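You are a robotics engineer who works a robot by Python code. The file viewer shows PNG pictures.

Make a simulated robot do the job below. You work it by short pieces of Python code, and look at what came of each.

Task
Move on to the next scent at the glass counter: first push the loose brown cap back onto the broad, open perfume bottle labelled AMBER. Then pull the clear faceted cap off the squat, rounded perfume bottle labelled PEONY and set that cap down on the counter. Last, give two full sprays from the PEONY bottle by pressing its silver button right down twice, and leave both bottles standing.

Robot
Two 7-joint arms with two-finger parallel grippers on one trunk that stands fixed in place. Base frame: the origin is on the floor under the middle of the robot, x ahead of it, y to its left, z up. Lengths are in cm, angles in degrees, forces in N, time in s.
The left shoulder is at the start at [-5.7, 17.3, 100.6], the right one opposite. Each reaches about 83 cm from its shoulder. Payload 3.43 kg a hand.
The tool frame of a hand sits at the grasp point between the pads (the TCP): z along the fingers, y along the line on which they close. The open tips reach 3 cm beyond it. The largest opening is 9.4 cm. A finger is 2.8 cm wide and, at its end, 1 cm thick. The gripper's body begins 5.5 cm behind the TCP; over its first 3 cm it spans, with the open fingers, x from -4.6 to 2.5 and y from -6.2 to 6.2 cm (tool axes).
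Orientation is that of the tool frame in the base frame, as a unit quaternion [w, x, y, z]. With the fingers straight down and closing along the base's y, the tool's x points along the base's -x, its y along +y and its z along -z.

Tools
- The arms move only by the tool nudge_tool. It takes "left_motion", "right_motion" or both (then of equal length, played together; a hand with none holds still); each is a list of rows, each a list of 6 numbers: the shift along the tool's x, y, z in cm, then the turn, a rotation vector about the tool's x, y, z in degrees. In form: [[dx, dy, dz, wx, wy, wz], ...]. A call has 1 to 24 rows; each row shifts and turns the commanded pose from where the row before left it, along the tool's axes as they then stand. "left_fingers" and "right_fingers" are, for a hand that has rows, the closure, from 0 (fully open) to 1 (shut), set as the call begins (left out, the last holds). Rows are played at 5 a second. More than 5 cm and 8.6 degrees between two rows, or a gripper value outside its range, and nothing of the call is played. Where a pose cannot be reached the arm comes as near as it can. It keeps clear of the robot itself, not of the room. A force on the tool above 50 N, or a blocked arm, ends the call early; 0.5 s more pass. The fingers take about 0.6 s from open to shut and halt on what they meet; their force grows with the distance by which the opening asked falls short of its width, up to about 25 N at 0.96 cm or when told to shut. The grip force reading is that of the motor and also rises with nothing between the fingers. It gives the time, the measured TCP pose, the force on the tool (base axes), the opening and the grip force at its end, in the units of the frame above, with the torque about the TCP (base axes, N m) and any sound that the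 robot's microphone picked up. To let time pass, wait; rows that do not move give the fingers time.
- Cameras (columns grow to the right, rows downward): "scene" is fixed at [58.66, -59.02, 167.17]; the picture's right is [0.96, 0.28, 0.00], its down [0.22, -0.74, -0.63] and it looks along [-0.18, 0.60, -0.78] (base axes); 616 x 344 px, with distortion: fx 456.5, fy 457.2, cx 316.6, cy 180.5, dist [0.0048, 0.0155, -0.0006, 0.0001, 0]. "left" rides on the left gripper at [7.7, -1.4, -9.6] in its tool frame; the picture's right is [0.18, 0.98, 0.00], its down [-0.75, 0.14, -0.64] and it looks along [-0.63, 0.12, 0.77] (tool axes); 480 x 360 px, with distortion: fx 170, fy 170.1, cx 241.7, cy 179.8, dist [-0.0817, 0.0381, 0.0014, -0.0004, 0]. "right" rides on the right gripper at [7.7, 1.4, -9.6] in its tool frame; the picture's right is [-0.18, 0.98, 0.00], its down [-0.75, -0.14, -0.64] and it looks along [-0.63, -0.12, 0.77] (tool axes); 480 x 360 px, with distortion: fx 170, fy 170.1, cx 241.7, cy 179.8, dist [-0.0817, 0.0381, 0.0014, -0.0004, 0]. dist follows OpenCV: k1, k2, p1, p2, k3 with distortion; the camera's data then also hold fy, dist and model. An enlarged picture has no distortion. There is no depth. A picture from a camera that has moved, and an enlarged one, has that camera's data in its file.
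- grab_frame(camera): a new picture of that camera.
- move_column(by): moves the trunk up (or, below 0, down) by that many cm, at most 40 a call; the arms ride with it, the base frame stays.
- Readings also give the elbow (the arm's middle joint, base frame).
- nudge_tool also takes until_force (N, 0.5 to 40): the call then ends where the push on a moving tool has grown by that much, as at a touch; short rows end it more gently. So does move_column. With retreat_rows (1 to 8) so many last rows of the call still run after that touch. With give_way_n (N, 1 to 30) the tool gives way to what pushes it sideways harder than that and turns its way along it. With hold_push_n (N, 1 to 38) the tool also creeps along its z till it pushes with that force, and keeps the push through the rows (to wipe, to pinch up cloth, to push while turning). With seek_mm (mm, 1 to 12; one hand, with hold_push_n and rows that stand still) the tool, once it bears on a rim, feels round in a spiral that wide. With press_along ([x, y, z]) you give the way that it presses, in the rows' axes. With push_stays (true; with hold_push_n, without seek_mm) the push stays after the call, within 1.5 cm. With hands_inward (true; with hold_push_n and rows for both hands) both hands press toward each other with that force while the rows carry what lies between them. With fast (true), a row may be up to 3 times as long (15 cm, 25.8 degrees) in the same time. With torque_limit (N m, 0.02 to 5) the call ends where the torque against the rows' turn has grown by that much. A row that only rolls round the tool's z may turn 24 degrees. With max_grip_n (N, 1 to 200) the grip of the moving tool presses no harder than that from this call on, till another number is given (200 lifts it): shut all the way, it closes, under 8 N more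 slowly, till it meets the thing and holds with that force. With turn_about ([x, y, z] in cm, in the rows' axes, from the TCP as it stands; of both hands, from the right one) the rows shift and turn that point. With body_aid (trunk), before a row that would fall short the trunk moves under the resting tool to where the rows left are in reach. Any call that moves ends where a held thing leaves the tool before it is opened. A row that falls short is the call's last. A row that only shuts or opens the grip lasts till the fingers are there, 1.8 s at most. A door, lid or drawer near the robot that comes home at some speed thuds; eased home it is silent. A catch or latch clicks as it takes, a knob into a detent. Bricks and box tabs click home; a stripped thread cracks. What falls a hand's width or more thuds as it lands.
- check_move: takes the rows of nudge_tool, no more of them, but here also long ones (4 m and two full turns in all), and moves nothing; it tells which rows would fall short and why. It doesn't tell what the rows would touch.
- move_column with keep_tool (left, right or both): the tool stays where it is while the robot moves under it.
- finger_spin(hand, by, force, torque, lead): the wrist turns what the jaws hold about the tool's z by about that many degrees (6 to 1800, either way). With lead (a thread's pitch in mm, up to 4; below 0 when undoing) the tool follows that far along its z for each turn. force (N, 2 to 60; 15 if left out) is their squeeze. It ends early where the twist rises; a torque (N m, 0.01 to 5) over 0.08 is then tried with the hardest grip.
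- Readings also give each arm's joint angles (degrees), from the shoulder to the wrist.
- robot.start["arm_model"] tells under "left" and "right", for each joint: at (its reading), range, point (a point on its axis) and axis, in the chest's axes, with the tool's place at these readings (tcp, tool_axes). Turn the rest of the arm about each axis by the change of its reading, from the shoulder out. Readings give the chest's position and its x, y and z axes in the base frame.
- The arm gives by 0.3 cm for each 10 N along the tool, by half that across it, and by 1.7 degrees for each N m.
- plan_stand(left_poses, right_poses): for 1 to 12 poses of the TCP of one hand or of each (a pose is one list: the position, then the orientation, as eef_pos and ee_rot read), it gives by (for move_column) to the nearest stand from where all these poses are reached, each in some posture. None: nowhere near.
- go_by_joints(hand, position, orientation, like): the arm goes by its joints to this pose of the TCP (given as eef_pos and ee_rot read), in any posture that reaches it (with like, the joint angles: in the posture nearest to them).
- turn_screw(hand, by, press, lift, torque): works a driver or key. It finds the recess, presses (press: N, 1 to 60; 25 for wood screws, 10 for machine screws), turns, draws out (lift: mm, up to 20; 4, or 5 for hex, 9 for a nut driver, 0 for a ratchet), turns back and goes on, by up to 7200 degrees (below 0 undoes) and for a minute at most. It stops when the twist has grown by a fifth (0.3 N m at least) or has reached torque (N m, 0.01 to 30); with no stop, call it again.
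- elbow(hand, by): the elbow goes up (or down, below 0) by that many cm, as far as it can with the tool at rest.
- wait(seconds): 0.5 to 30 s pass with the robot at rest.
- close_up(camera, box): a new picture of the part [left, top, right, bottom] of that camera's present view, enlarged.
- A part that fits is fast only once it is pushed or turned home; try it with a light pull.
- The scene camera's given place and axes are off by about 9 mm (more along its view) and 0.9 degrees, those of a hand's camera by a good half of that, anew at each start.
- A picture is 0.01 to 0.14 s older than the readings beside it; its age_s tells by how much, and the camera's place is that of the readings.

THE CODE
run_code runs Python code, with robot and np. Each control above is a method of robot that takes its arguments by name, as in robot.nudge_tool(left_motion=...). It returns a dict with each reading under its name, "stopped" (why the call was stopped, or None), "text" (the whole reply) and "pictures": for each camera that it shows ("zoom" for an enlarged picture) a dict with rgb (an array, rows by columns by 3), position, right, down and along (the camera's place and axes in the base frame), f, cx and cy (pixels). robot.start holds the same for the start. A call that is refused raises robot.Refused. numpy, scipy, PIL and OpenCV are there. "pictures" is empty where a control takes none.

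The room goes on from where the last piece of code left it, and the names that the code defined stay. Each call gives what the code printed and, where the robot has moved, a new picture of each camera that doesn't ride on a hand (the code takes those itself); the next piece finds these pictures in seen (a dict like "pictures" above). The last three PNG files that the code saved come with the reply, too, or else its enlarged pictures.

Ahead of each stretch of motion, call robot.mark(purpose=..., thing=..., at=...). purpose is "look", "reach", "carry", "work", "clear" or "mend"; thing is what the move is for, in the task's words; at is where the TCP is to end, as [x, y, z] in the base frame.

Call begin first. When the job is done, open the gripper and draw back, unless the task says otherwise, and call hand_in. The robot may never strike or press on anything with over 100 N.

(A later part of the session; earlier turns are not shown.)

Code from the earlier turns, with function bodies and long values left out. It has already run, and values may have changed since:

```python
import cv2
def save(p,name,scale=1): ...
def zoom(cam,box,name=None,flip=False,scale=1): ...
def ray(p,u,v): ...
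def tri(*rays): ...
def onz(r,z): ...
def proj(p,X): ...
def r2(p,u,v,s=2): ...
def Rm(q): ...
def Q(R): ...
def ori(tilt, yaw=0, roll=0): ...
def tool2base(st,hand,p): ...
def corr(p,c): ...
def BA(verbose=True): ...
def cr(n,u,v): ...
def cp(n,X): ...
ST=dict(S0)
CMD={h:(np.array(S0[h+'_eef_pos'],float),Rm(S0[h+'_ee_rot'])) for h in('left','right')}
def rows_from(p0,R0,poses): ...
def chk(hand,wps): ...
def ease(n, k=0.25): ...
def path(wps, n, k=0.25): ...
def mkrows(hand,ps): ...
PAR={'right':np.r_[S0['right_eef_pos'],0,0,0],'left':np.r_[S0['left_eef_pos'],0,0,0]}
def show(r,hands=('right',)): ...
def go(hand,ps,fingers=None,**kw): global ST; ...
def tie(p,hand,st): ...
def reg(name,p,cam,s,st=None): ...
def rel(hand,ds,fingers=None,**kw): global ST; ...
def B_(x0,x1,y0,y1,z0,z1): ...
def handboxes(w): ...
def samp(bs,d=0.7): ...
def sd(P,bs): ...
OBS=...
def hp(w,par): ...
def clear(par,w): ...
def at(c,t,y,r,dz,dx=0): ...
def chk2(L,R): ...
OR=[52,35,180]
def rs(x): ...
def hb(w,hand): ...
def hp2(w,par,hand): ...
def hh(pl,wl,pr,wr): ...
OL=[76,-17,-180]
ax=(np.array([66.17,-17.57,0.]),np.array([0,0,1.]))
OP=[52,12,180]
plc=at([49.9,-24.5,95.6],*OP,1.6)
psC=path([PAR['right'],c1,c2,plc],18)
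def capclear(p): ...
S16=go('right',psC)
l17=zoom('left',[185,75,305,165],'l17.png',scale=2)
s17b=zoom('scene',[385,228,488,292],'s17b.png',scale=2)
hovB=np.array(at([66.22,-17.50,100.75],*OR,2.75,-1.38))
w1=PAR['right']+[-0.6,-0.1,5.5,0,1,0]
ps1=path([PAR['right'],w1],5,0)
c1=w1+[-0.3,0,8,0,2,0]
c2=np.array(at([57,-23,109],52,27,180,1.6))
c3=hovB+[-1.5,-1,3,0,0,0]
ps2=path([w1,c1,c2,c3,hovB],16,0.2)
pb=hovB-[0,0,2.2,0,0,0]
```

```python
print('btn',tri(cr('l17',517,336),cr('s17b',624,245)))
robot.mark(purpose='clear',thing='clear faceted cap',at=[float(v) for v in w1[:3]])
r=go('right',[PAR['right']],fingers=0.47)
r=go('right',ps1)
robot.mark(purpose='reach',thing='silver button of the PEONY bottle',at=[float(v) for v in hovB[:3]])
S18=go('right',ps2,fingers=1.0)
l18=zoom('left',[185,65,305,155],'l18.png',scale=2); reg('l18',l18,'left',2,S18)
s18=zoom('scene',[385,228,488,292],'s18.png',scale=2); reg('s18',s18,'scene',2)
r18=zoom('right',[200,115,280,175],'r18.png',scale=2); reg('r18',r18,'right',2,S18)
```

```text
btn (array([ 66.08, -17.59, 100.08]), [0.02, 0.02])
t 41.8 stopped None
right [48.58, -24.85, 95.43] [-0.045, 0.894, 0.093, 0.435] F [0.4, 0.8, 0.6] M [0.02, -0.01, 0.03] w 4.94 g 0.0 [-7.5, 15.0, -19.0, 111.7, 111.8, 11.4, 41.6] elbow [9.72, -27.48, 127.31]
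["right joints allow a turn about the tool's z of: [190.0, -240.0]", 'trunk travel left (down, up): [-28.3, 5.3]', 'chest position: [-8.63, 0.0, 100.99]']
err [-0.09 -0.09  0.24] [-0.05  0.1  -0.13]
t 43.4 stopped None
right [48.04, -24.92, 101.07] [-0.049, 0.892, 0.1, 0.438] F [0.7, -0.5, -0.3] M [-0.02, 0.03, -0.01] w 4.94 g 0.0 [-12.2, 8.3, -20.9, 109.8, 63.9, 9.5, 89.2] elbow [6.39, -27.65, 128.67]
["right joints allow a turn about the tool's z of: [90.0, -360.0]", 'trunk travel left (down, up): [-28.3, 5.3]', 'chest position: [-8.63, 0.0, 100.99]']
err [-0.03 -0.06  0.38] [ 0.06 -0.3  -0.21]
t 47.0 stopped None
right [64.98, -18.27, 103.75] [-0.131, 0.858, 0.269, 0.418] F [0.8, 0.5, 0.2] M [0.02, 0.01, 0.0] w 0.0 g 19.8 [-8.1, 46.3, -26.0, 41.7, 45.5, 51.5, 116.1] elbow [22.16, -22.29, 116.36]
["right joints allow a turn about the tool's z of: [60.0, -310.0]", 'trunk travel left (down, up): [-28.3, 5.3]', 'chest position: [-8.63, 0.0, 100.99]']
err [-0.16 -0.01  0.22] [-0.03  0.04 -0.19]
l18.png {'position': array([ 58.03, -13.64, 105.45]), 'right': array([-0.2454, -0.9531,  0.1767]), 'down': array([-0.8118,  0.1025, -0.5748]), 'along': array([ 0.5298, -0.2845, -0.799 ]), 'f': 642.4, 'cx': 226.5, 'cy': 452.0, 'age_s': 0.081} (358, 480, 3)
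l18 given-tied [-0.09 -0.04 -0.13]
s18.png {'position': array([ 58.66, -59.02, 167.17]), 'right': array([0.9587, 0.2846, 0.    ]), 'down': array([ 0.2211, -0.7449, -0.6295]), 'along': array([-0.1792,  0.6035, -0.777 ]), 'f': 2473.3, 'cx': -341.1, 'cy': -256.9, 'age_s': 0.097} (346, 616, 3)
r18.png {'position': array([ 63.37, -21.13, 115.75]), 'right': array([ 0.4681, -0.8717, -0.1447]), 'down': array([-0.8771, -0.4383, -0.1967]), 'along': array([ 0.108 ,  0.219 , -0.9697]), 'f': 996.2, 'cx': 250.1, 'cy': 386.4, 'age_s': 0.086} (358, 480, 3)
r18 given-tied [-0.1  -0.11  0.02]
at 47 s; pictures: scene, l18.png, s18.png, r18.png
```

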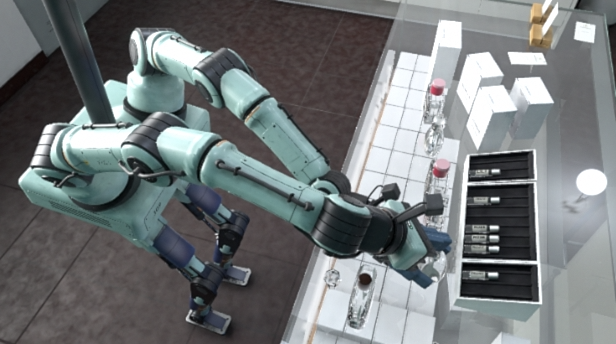

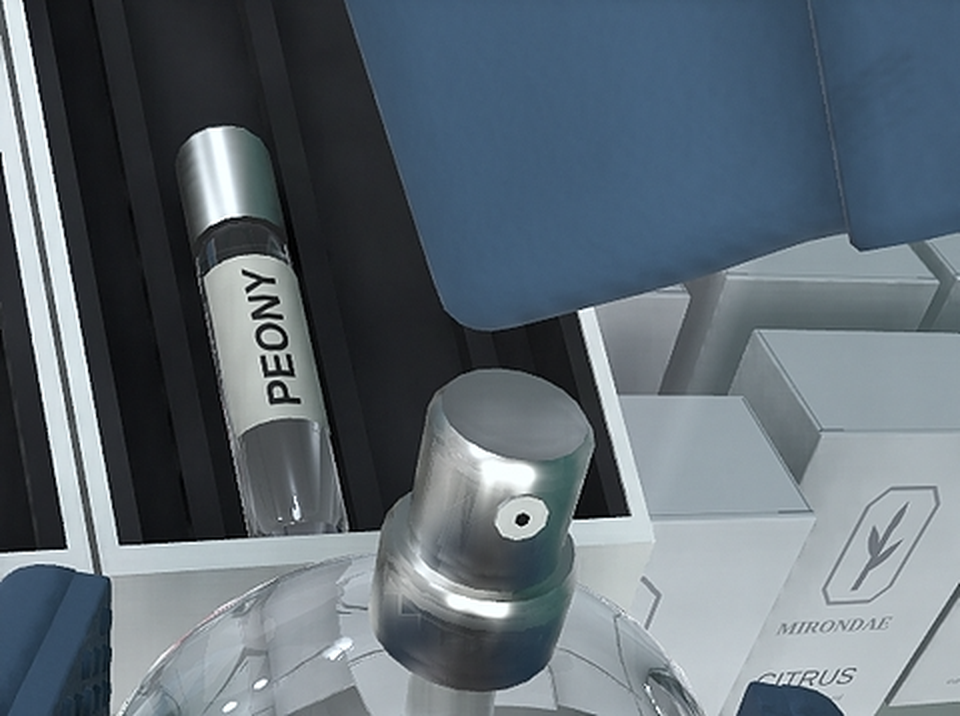

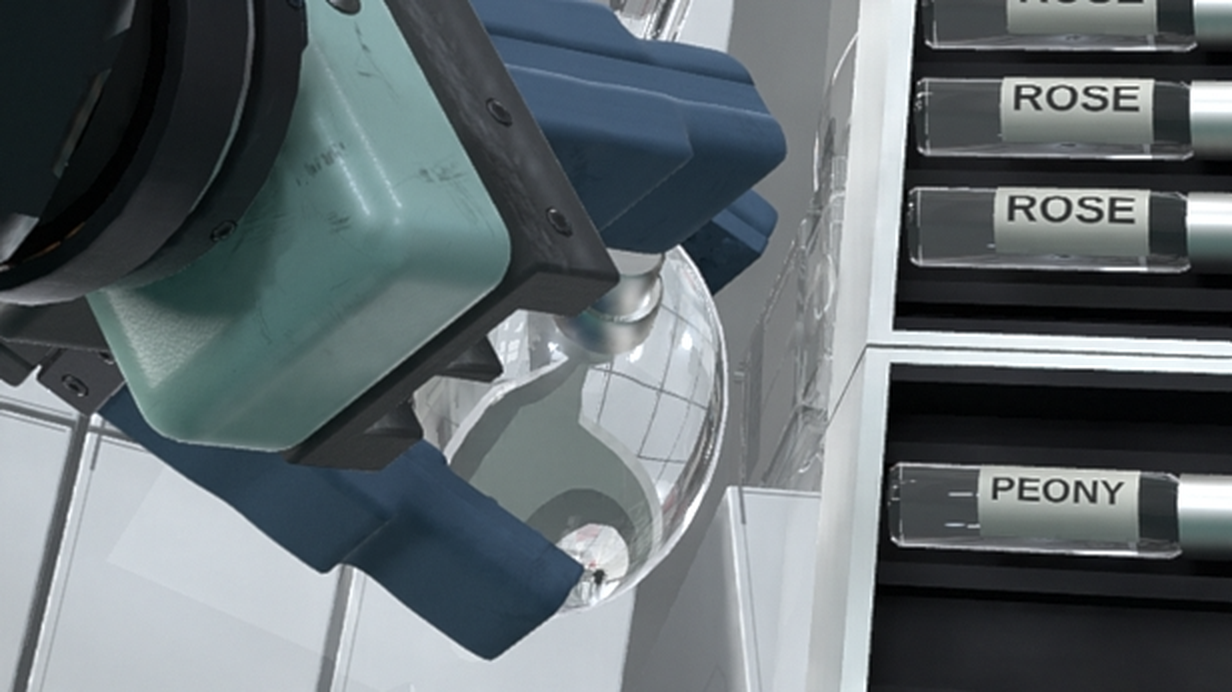

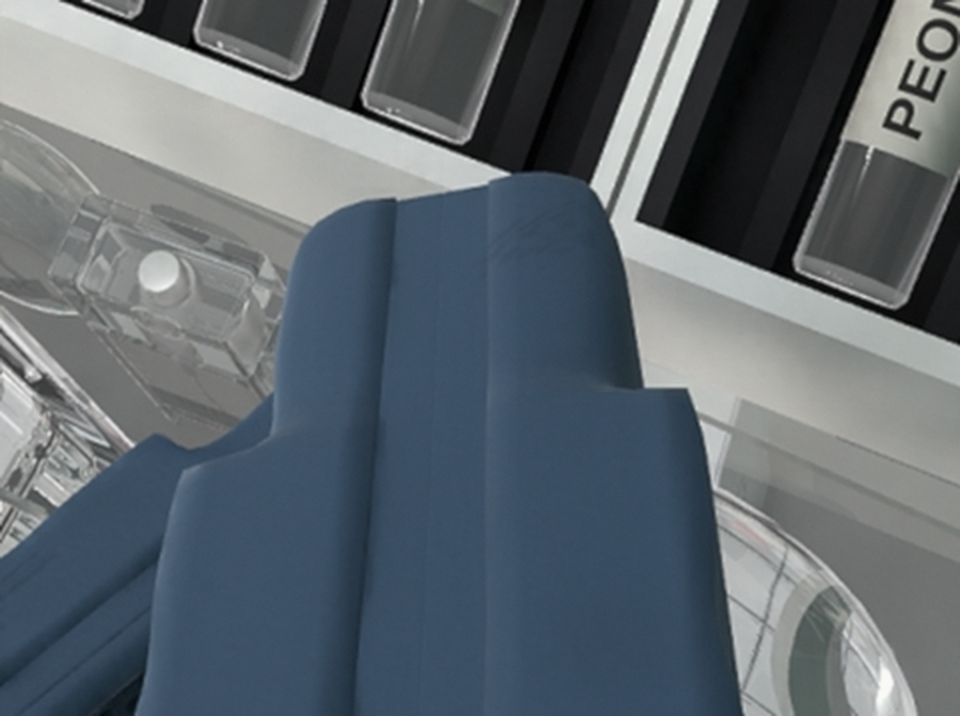

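```python
RR=Rm(S18['right_ee_rot']); pp=np.array(S18['right_eef_pos'])
def onplane(r,y):
    o,d=r; o2=RR.T@(o-pp); d2=RR.T@d; q=o2+d2*(y-o2[1])/d2[1]; q0=q.copy(); q0[1]=0
    return q.round(2),(pp+RR@q0).round(2)
print(onplane(cr('l18',468,330),-0.8)); print(onplane(cr('s18',655,254),0.8))
print('model edge',tool2base(S18,'right',[-1.38,0,2.75]).round(2),'btn',tri(cr('l18',515,414),cr('s17b',624,245)))
```

```text
(array([-1.33, -0.8 ,  2.68]), array([ 66.04, -17.54, 101.05]))
(array([-1.35,  0.8 ,  2.62]), array([ 65.99, -17.57, 101.07]))
model edge [ 66.06 -17.52 100.97] btn (array([ 66.09, -17.57, 100.07]), [0.0, 0.0])
at 47 s; pictures: none, as the robot has not moved
```

```python
dn=hovB+[0.1,0.03,-2.05,0,0,0]
robot.mark(purpose='work',thing='silver button of the PEONY bottle, first spray',at=[float(v) for v in dn[:3]])
S19=go('right',path([PAR['right'],dn],4,0)); show(S19,('left',))
l19=zoom('left',[185,65,305,155],'l19.png',scale=2); reg('l19',l19,'left',2,S19)
s19=zoom('scene',[385,228,488,292],'s19.png',scale=2); reg('s19',s19,'scene',2)
```

```text
t 48.1 stopped None
right [65.21, -18.21, 102.45] [-0.132, 0.855, 0.269, 0.424] F [-0.3, -0.2, 10.7] M [0.09, -0.11, -0.02] w 0.0 g 19.7 [-7.5, 46.5, -24.7, 43.9, 46.7, 49.0, 113.5] elbow [22.23, -22.5, 116.03]
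["right joints allow a turn about the tool's z of: [60.0, -310.0]", 'trunk travel left (down, up): [-28.3, 5.3]', 'chest position: [-8.59, 0.06, 100.84]', 'heard: click']
err [-0.03  0.02  0.97] [ 0.29 -0.66 -0.14]
t 48.1 stopped None
left [64.82, -17.11, 95.77] [0.09, 0.78, -0.116, 0.608] F [1.2, -1.6, 0.1] M [0.0, 0.05, -0.03] w 6.47 g 25.1 [-41.9, 71.0, -29.7, 51.7, 41.9, -15.0, 148.4] elbow [20.67, 1.44, 110.87]
["right joints allow a turn about the tool's z of: [60.0, -310.0]", 'trunk travel left (down, up): [-28.3, 5.3]', 'chest position: [-8.59, 0.06, 100.84]', 'heard: click']
l19.png {'position': array([ 58.04, -13.64, 105.44]), 'right': array([-0.2456, -0.9531,  0.1765]), 'down': array([-0.8119,  0.1028, -0.5747]), 'along': array([ 0.5297, -0.2845, -0.7992]), 'f': 642.4, 'cx': 226.5, 'cy': 452.0, 'age_s': 0.082} (358, 480, 3)
l19 given-tied [-0.08 -0.02 -0.14]
s19.png {'position': array([ 58.66, -59.02, 167.17]), 'right': array([0.9587, 0.2846, 0.    ]), 'down': array([ 0.2211, -0.7449, -0.6295]), 'along': array([-0.1792,  0.6035, -0.777 ]), 'f': 2473.3, 'cx': -341.1, 'cy': -256.9, 'age_s': 0.098} (346, 616, 3)
at 48 s; pictures: scene, l19.png, s19.png
```

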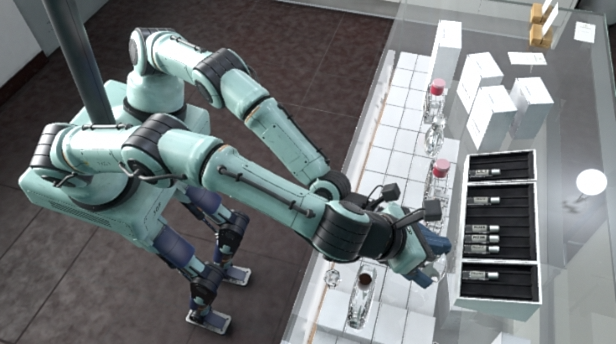

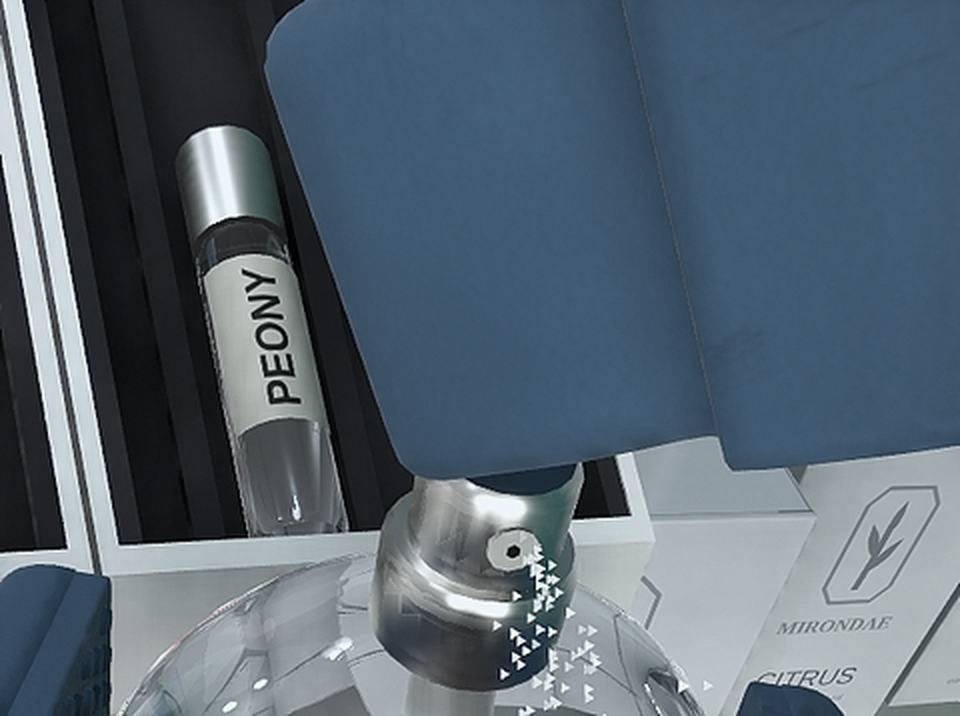

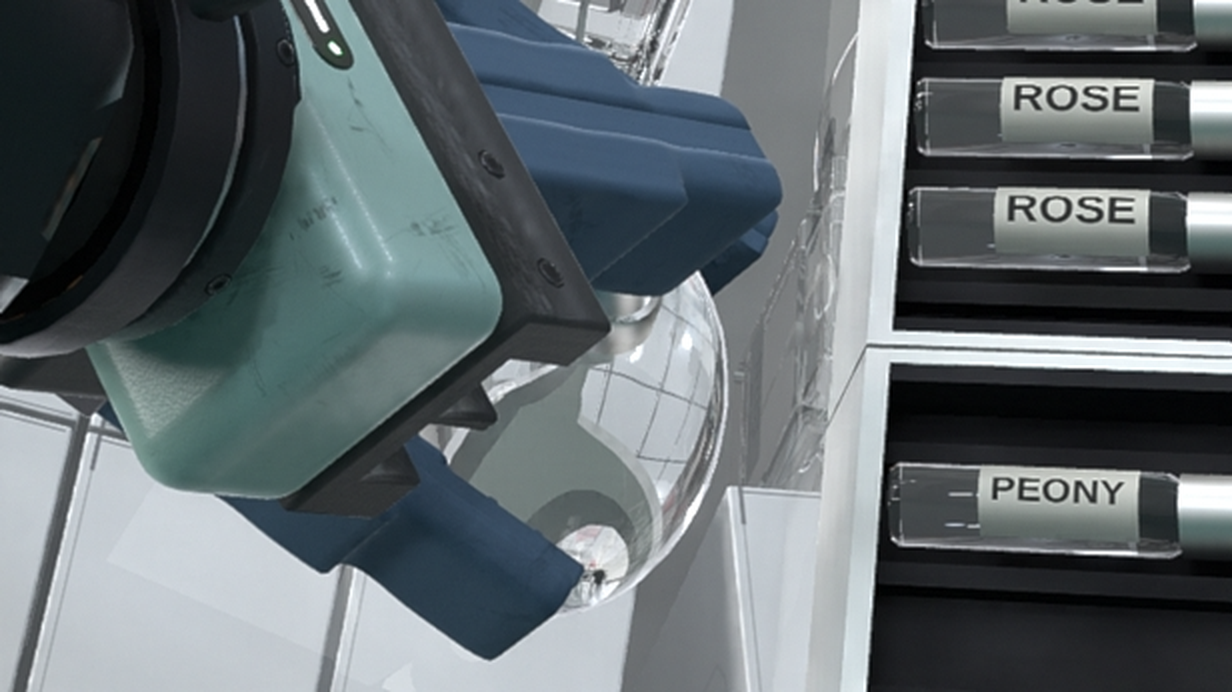

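```python
dn2=dn-[0,0,0.55,0,0,0]
S20=go('right',path([PAR['right'],dn2],2,0))
l20=zoom('left',[185,65,305,155],'l20.png',scale=2)
```

```text
t 48.7 stopped None
right [65.17, -18.24, 102.22] [-0.131, 0.854, 0.269, 0.426] F [0.1, 0.2, 14.9] M [0.15, -0.21, -0.02] w 0.0 g 19.9 [-7.3, 46.3, -24.3, 44.7, 47.1, 48.2, 112.6] elbow [22.2, -22.41, 115.96]
["right joints allow a turn about the tool's z of: [60.0, -310.0]", 'trunk travel left (down, up): [-28.3, 5.3]', 'chest position: [-8.61, 0.06, 100.84]']
err [-0.07 -0.01  1.29] [ 0.27 -0.94 -0.18]
l20.png {'position': array([ 58.04, -13.64, 105.44]), 'right': array([-0.2455, -0.9531,  0.177 ]), 'down': array([-0.8122,  0.1025, -0.5743]), 'along': array([ 0.5293, -0.2848, -0.7993]), 'f': 642.4, 'cx': 226.5, 'cy': 452.0, 'age_s': 0.082} (358, 480, 3)
at 49 s; pictures: scene, l20.png
```

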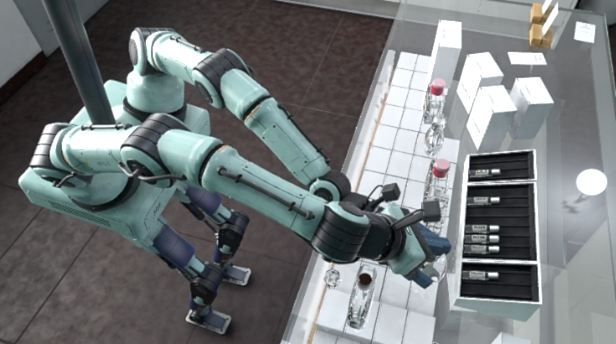

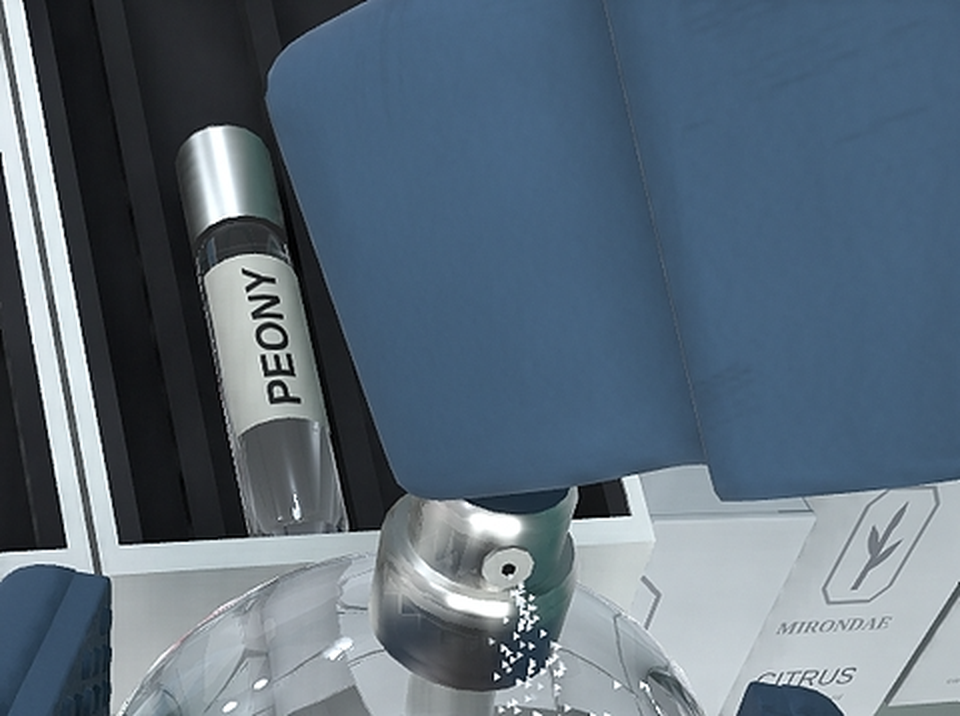

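```python
dn3=dn2-[0,0,0.7,0,0,0]
S21=go('right',path([PAR['right'],dn3],2,0))
l21=zoom('left',[185,65,305,155],'l21.png',scale=2)
```

```text
t 49.3 stopped None
right [65.19, -18.21, 102.18] [-0.131, 0.852, 0.267, 0.431] F [-0.5, -0.3, 23.5] M [0.24, -0.3, 0.01] w 0.0 g 20.0 [-7.1, 46.1, -23.7, 45.5, 47.7, 47.3, 111.5] elbow [22.53, -22.77, 116.07]
["right joints allow a turn about the tool's z of: [60.0, -310.0]", 'trunk travel left (down, up): [-28.3, 5.3]', 'chest position: [-8.76, 0.08, 100.94]']
err [-0.05  0.02  1.95] [ 0.55 -1.49 -0.4 ]
l21.png {'position': array([ 58.02, -13.57, 105.53]), 'right': array([-0.246 , -0.9526,  0.1788]), 'down': array([-0.812 ,  0.1018, -0.5747]), 'along': array([ 0.5294, -0.2866, -0.7985]), 'f': 642.4, 'cx': 226.5, 'cy': 452.0, 'age_s': 0.082} (358, 480, 3)
at 49 s; pictures: scene, l21.png
```

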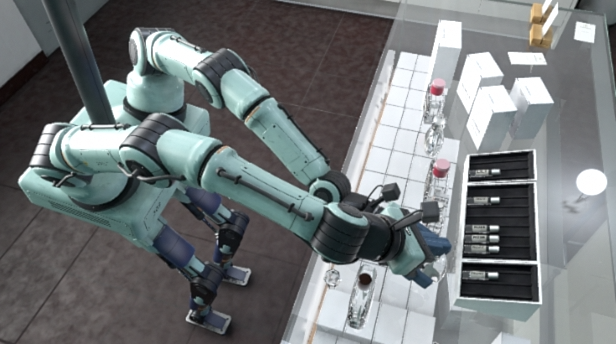

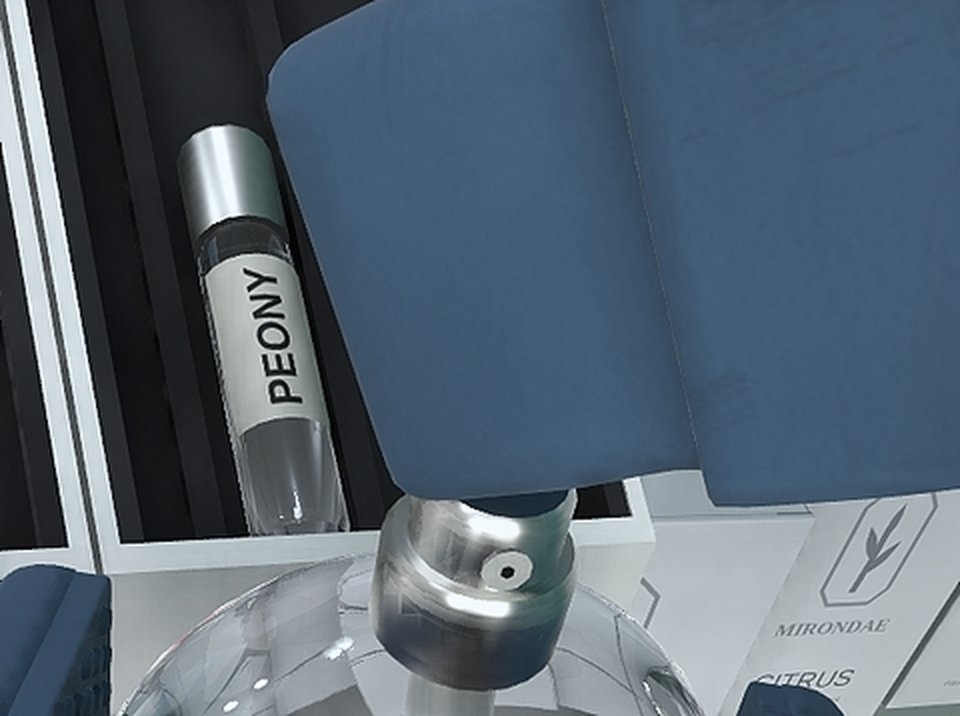

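```python
up=hovB+[0.1,0.03,-0.4,0,0,0]
S22=go('right',path([PAR['right'],up],4,0))
l22=zoom('left',[185,65,305,155],'l22.png',scale=2)
def noz(p):
    g=cv2.cvtColor(np.asarray(p['rgb']).astype(np.uint8),cv2.COLOR_RGB2GRAY); t=cv2.cvtColor(np.asarray(l18['rgb']).astype(np.uint8),cv2.COLOR_RGB2GRAY)[247:273,246:275]
    m=cv2.matchTemplate(g[225:310,225:295],t,cv2.TM_CCOEFF_NORMED); _,v,_,l=cv2.minMaxLoc(m); return l[1]+225-247,round(v,2)
d=noz(l22); print('button offset px',d,'at the stop',noz(l21))
if abs(d[0])<=1:
    dn4=hovB+[0.1,0.03,-3.1,0,0,0]
    robot.mark(purpose='work',thing='silver button of the PEONY bottle, second spray',at=[65.2,-18.2,102.2])
    S23=go('right',path([PAR['right'],dn4],5,0))
    l23=zoom('left',[185,65,305,155],'l23.png',scale=2); print(noz(l23))
```

```text
t 50.5 stopped None
right [65.31, -18.4, 103.25] [-0.132, 0.858, 0.269, 0.418] F [0.3, -0.3, 1.0] M [0.02, 0.0, -0.01] w 0.0 g 18.8 [-7.6, 46.9, -25.5, 41.1, 45.3, 51.3, 116.1] elbow [22.48, -22.53, 115.77]
["right joints allow a turn about the tool's z of: [60.0, -310.0]", 'trunk travel left (down, up): [-28.3, 5.3]', 'chest position: [-8.69, 0.04, 101.03]']
err [ 0.07 -0.17  0.12] [ 0.06  0.07 -0.14]
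l22.png {'position': array([ 58.08, -13.63, 105.56]), 'right': array([-0.2445, -0.9534,  0.1765]), 'down': array([-0.8106,  0.1011, -0.5769]), 'along': array([ 0.5322, -0.2841, -0.7975]), 'f': 642.4, 'cx': 226.5, 'cy': 452.0, 'age_s': 0.1} (358, 480, 3)
button offset px (-1, 0.95) at the stop (27, 0.54)
t 51.9 stopped None
right [65.26, -18.39, 102.16] [-0.132, 0.851, 0.269, 0.431] F [0.1, -0.1, 22.9] M [0.22, -0.32, -0.03] w 0.0 g 20.2 [-7.0, 45.8, -23.4, 45.8, 47.4, 47.2, 111.5] elbow [22.22, -22.7, 116.25]
["right joints allow a turn about the tool's z of: [60.0, -310.0]", 'trunk travel left (down, up): [-28.3, 5.3]', 'chest position: [-8.71, 0.09, 100.99]', 'heard: click']
err [ 0.02 -0.16  1.73] [ 0.57 -1.54 -0.12]
l23.png {'position': array([ 57.94, -13.51, 105.4 ]), 'right': array([-0.2458, -0.9524,  0.1803]), 'down': array([-0.8112,  0.1003, -0.5761]), 'along': array([ 0.5306, -0.2879, -0.7973]), 'f': 642.4, 'cx': 226.5, 'cy': 452.0, 'age_s': 0.084} (358, 480, 3)
(-20, 0.5)
at 52 s; pictures: scene, l22.png, l23.png
```

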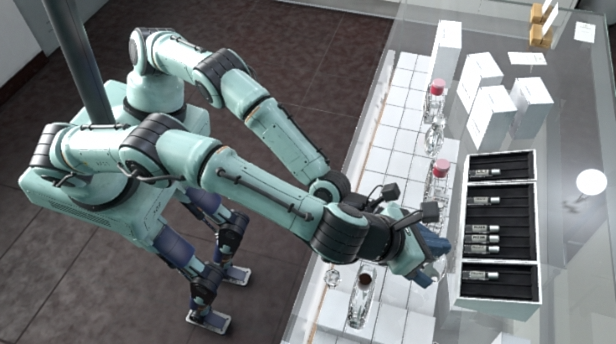

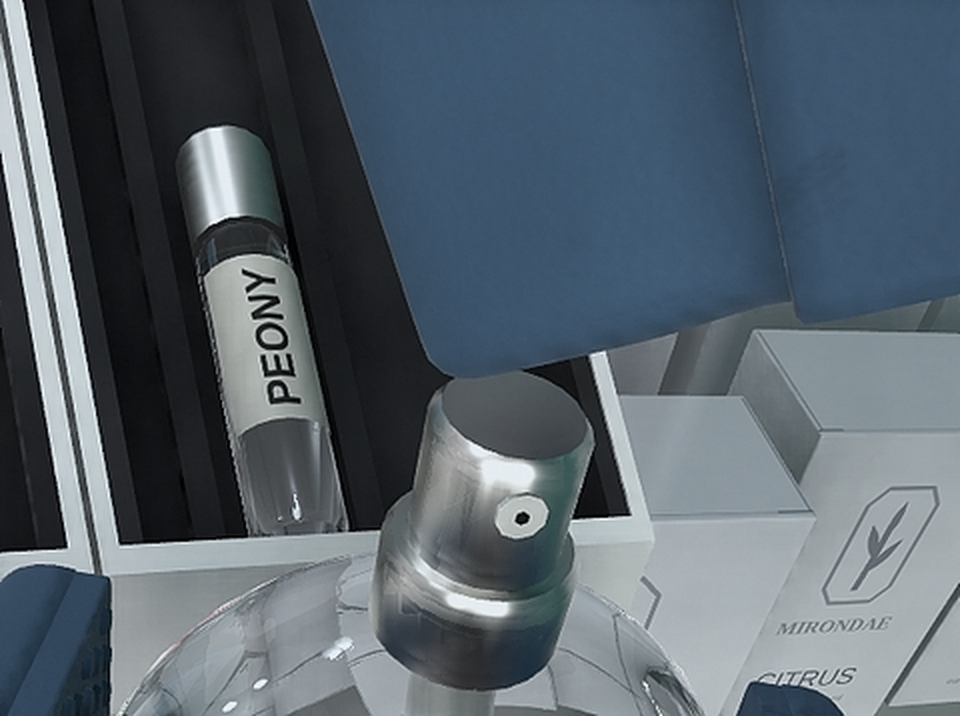

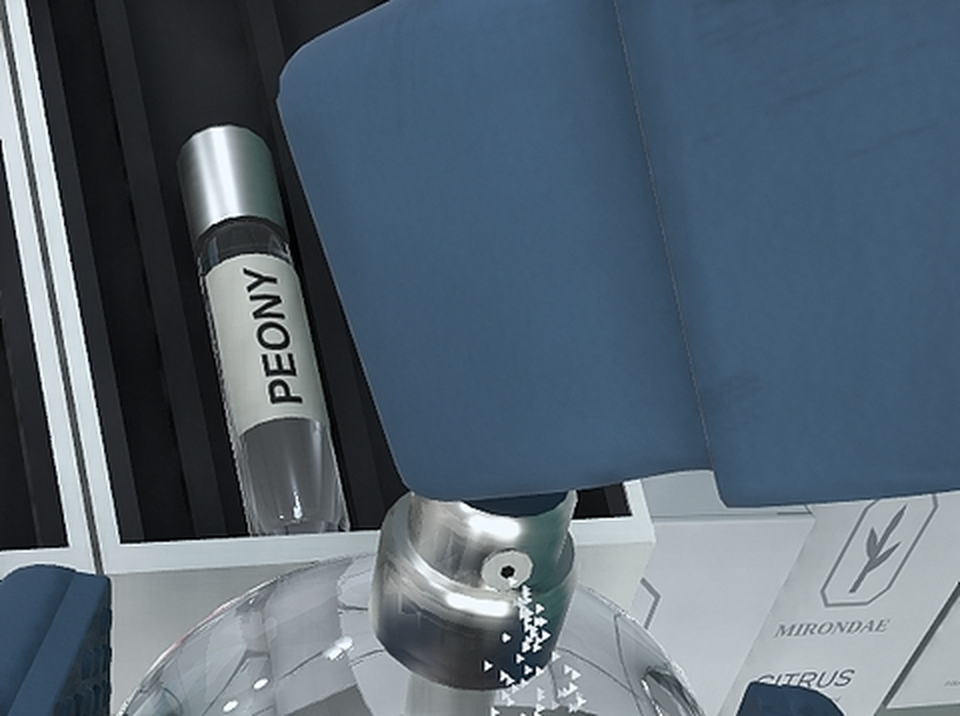

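```python
a=hovB+[0.1,0.03,2.0,0,0,0]; b=hovB+[-2.5,-1.8,3.8,0,-1,0]
ps1=path([PAR['right'],a,a,b],7,0)
end=np.array([46,-28,116,48,15,180.])
ps2=path([b,(b+end)/2+[0,-1,1.5,0,0,0],end],9,0)
print([np.round(p[:3],1).tolist() for p in ps1])
c=[(hh(PAR['left'],6.5,p,0.0),clear(p,0.0)['amber']) for p in ps1]+[(hh(PAR['left'],6.5,p,9.4),clear(p,9.4)['amber']) for p in ps2]; print(c)
t=chk('right',ps1+ps2); print(t)
if t.startswith('every') and np.min(c)>0.6:
    robot.mark(purpose='clear',thing='silver button of the PEONY bottle',at=[float(v) for v in end[:3]])
    r=go('right',ps1)
    if r['stopped'] is None: S24=go('right',ps2,fingers=0.0)
    show(ST,('left',))
```

```text
[[65.2, -18.2, 102.3], [65.2, -18.3, 103.7], [65.0, -18.4, 104.7], [64.8, -18.6, 105.5], [64.3, -18.9, 106.1], [63.6, -19.4, 106.6], [62.6, -20.1, 107.3]]
[(0.8, 2.4), (1.2, 3.4), (1.8, 4.1), (2.3, 4.5), (2.9, 4.6), (3.7, 4.8), (3.7, 5.3), (-0.5, 6.6), (0.7, 7.1), (2.2, 6.7), (3.7, 6.8), (5.4, 7.6), (7.2, 8.6), (8.4, 9.9), (9.2, 11.4), (10.1, 13.1)]
every row is in reach
at 52 s; pictures: scene
```

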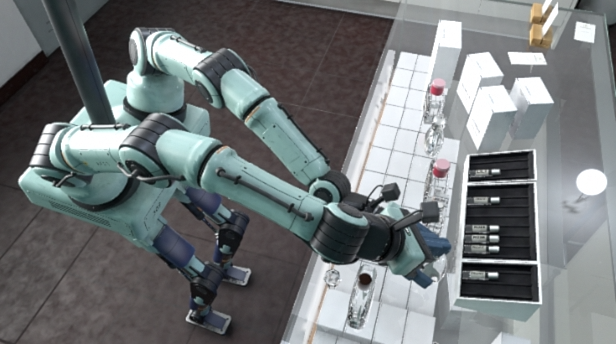

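```python
b=np.array([57.5,-23,110.5,51,29,180.])
a2=hovB+[-0.5,-0.4,4.0,0,0,0]
ps1=path([PAR['right'],a,a2,b],9,0)
ps2=path([b,end],6,0)
c=[(hh(PAR['left'],6.5,p,0.0),clear(p,0.0)['amber']) for p in ps1]+[(hh(PAR['left'],6.5,p,9.4),clear(p,9.4)['amber']) for p in [b]+ps2]; print(c)
t=chk('right',ps1+ps2); print(t)
if t.startswith('every') and np.min(c)>0.6:
    robot.mark(purpose='clear',thing='silver button of the PEONY bottle',at=[float(v) for v in end[:3]])
    r=go('right',ps1)
    if r['stopped'] is None: S24=go('right',ps2,fingers=0.0)
    show(ST,('left',))
zL=ori(*OL)[:,2]
endL=np.r_[PAR['left'][:3]-17*zL+[0,2,7],OL]
psB=path([PAR['left'],np.r_[PAR['left'][:3]-7*zL,OL],np.r_[PAR['left'][:3]-12*zL+[0,0,1.5],OL],endL],14)
for p in psB: print(np.round(p[:3],1),clear(p,7.8),hh(p,7.8,PAR['right'],9.4),(ori(*OL).T@(np.array([66.1,-17.57,95])-p[:3])).round(1))
print(chk('left',psB))
```

```text
[(0.8, 2.1), (1.1, 3.1), (1.9, 3.9), (2.7, 4.4), (3.6, 5.0), (3.5, 5.7), (3.8, 6.6), (4.2, 7.1), (5.2, 6.3), (1.8, 6.7), (3.2, 6.5), (4.8, 7.0), (6.6, 8.0), (7.9, 9.4), (9.0, 11.1), (10.1, 13.1)]
every row is in reach
t 54.1 stopped None
right [57.31, -22.94, 110.53] [-0.109, 0.873, 0.224, 0.419] F [-0.3, 0.8, -0.4] M [0.02, -0.03, 0.03] w 0.0 g 19.2 [-15.5, 24.8, -29.8, 66.6, 39.1, 45.9, 117.1] elbow [14.2, -24.11, 124.77]
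["right joints allow a turn about the tool's z of: [60.0, -340.0]", 'trunk travel left (down, up): [-28.3, 5.3]', 'chest position: [-8.72, 0.0, 100.93]']
err [-0.19  0.06  0.03] [ 0.28 -0.2  -0.15]
t 55.9 stopped None
right [45.81, -27.96, 116.15] [-0.052, 0.905, 0.119, 0.406] F [-0.4, 0.2, -0.6] M [0.01, -0.01, -0.03] w 9.38 g 0.1 [-35.9, -1.8, -38.2, 89.1, 0.9, 38.5, 150.5] elbow [1.07, -28.87, 129.9]
["right joints allow a turn about the tool's z of: [20.0, -360.0]", 'trunk travel left (down, up): [-28.3, 5.3]', 'chest position: [-8.71, 0.01, 100.94]']
err [-0.19  0.04  0.15] [-0.06 -0.33 -0.08]
t 55.9 stopped None
left [64.81, -17.11, 95.77] [0.091, 0.779, -0.118, 0.609] F [0.3, -0.5, 0.4] M [0.0, 0.04, 0.0] w 6.47 g 25.7 [-42.0, 70.8, -29.4, 52.1, 41.6, -15.2, 148.5] elbow [20.54, 1.5, 110.93]
["right joints allow a turn about the tool's z of: [20.0, -360.0]", 'trunk travel left (down, up): [-28.3, 5.3]', 'chest position: [-8.71, 0.01, 100.94]']
[ 64.3 -16.8  95.7] {'counter': 0.9, 'amber': 1.5, 'lily': 0.5, 'rose': 7.2, 'tray': 2.0, 'cedar': 10.0} 10.1 [-0.3  0.2  2.1]
[ 63.2 -16.5  96.1] {'counter': 1.2, 'amber': 1.5, 'lily': 0.5, 'rose': 7.2, 'tray': 3.1, 'cedar': 10.4} 10.0 [-0.3  0.2  3.2]
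[ 61.8 -16.   96.5] {'counter': 1.7, 'amber': 1.5, 'lily': 0.5, 'rose': 7.2, 'tray': 4.6, 'cedar': 11.2} 10.0 [-0.4  0.2  4.8]
[ 60.4 -15.6  97.1] {'counter': 2.3, 'amber': 1.6, 'lily': 1.1, 'rose': 7.2, 'tray': 6.1, 'cedar': 12.1} 9.9 [-0.6  0.2  6.4]
[ 59.  -15.1  97.7] {'counter': 2.9, 'amber': 1.6, 'lily': 1.0, 'rose': 7.2, 'tray': 7.6, 'cedar': 13.1} 10.1 [-0.8  0.3  8. ]
[ 57.6 -14.6  98.4] {'counter': 3.6, 'amber': 2.1, 'lily': 1.8, 'rose': 7.2, 'tray': 9.1, 'cedar': 14.1} 10.0 [-1.2  0.3  9.5]
[ 56.3 -14.1  99.3] {'counter': 4.4, 'amber': 2.4, 'lily': 3.0, 'rose': 7.6, 'tray': 10.5, 'cedar': 15.2} 9.9 [-1.6  0.4 11.1]
[ 55.1 -13.6 100.2] {'counter': 5.3, 'amber': 2.9, 'lily': 4.3, 'rose': 7.6, 'tray': 11.9, 'cedar': 16.4} 9.9 [-2.2  0.6 12.6]
[ 53.9 -13.  101.2] {'counter': 6.3, 'amber': 3.6, 'lily': 5.6, 'rose': 7.9, 'tray': 13.4, 'cedar': 17.6} 9.7 [-2.9  0.8 14.1]
[ 52.7 -12.4 102.3] {'counter': 7.5, 'amber': 4.3, 'lily': 7.1, 'rose': 8.4, 'tray': 14.8, 'cedar': 18.8} 9.5 [-3.7  1.  15.7]
[ 51.5 -11.8 103.6] {'counter': 8.8, 'amber': 5.4, 'lily': 8.5, 'rose': 9.2, 'tray': 16.4, 'cedar': 20.1} 9.1 [-4.6  1.3 17.3]
[ 50.4 -11.1 105. ] {'counter': 10.2, 'amber': 7.0, 'lily': 9.9, 'rose': 10.2, 'tray': 17.9, 'cedar': 21.5} 8.6 [-5.6  1.6 18.8]
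[ 49.6 -10.5 106. ] {'counter': 11.3, 'amber': 8.2, 'lily': 11.0, 'rose': 11.0, 'tray': 19.1, 'cedar': 22.6} 8.3 [-6.4  1.9 20. ]
[ 49.2 -10.2 106.7] {'counter': 12.0, 'amber': 9.0, 'lily': 11.6, 'rose': 11.6, 'tray': 19.8, 'cedar': 23.2} 8.2 [-6.9  2.1 20.6]
every row is in reach
at 56 s; pictures: scene
```

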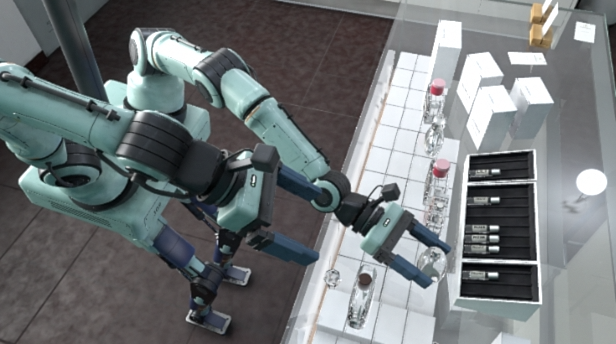

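```python
robot.mark(purpose='clear',thing='PEONY bottle',at=[float(v) for v in endL[:3]])
r=go('left',[PAR['left']],fingers=0.17)
if r['left_gripper_width']>7.5:
    S25=go('left',psB)
sE=zoom('scene',[305,170,505,338],'sE.png',scale=3); reg('sE',sE,'scene',3)
lE=zoom('left',[140,60,450,290],'lE.png',scale=3)
rE=zoom('right',[140,50,320,200],'rE.png',scale=3)
print(cp('sE',[66.09,-17.57,100.07]),cp('sE',[55.8,-27.01,102.25]),cp('sE',[65.31,-8.04,99.98]))
```

```text
t 56.4 stopped None
left [64.81, -17.11, 95.76] [0.091, 0.78, -0.117, 0.609] F [0.1, -0.7, -0.5] M [0.01, 0.0, 0.01] w 7.84 g 0.1 [-42.0, 70.8, -29.4, 52.1, 41.6, -15.2, 148.5] elbow [20.54, 1.5, 110.93]
["left joints allow a turn about the tool's z of: [360.0, -150.0]", 'trunk travel left (down, up): [-28.3, 5.3]', 'chest position: [-8.71, 0.0, 100.93]']
err [-0.12 -0.1   0.18] [ 0.04  0.03 -0.04]
t 59.7 stopped None
left [48.83, -10.24, 106.73] [0.091, 0.779, -0.118, 0.609] F [-0.2, 0.1, 0.4] M [0.0, -0.02, -0.01] w 7.84 g 0.0 [-53.7, 31.2, -20.8, 105.6, 35.7, -34.1, 142.9] elbow [10.81, 12.2, 128.12]
["left joints allow a turn about the tool's z of: [270.0, -150.0]", 'trunk travel left (down, up): [-28.3, 5.3]', 'chest position: [-8.63, 0.02, 101.04]']
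err [-0.33 -0.05  0.04] [ 0.1  -0.05 -0.14]
sE.png {'position': array([ 58.66, -59.02, 167.17]), 'right': array([0.9587, 0.2846, 0.    ]), 'down': array([ 0.2211, -0.7449, -0.6295]), 'along': array([-0.1792,  0.6035, -0.777 ]), 'f': 943.2, 'cx': 125.5, 'cy': 21.5, 'age_s': 0.086} (346, 616, 3)
lE.png {'position': array([ 42.25,  -6.77, 116.52]), 'right': array([-0.2449, -0.9528,  0.1795]), 'down': array([-0.8124,  0.1005, -0.5743]), 'along': array([ 0.5291, -0.2865, -0.7987]), 'f': 253.3, 'cx': 158.5, 'cy': 187.3, 'age_s': 0.104} (358, 480, 3)
rE.png {'position': array([ 44.16, -29.97, 128.42]), 'right': array([ 0.136 , -0.9812, -0.1369]), 'down': array([-0.9838, -0.1175, -0.1354]), 'along': array([ 0.1167,  0.1531, -0.9813]), 'f': 388.5, 'cx': 267.8, 'cy': 311.3, 'age_s': 0.075} (358, 480, 3)
[1124.2153747   499.17179042] [677.49810962 672.68524947] [1139.23391522  216.91171408]
at 60 s; pictures: scene, sE.png, lE.png, rE.png
```

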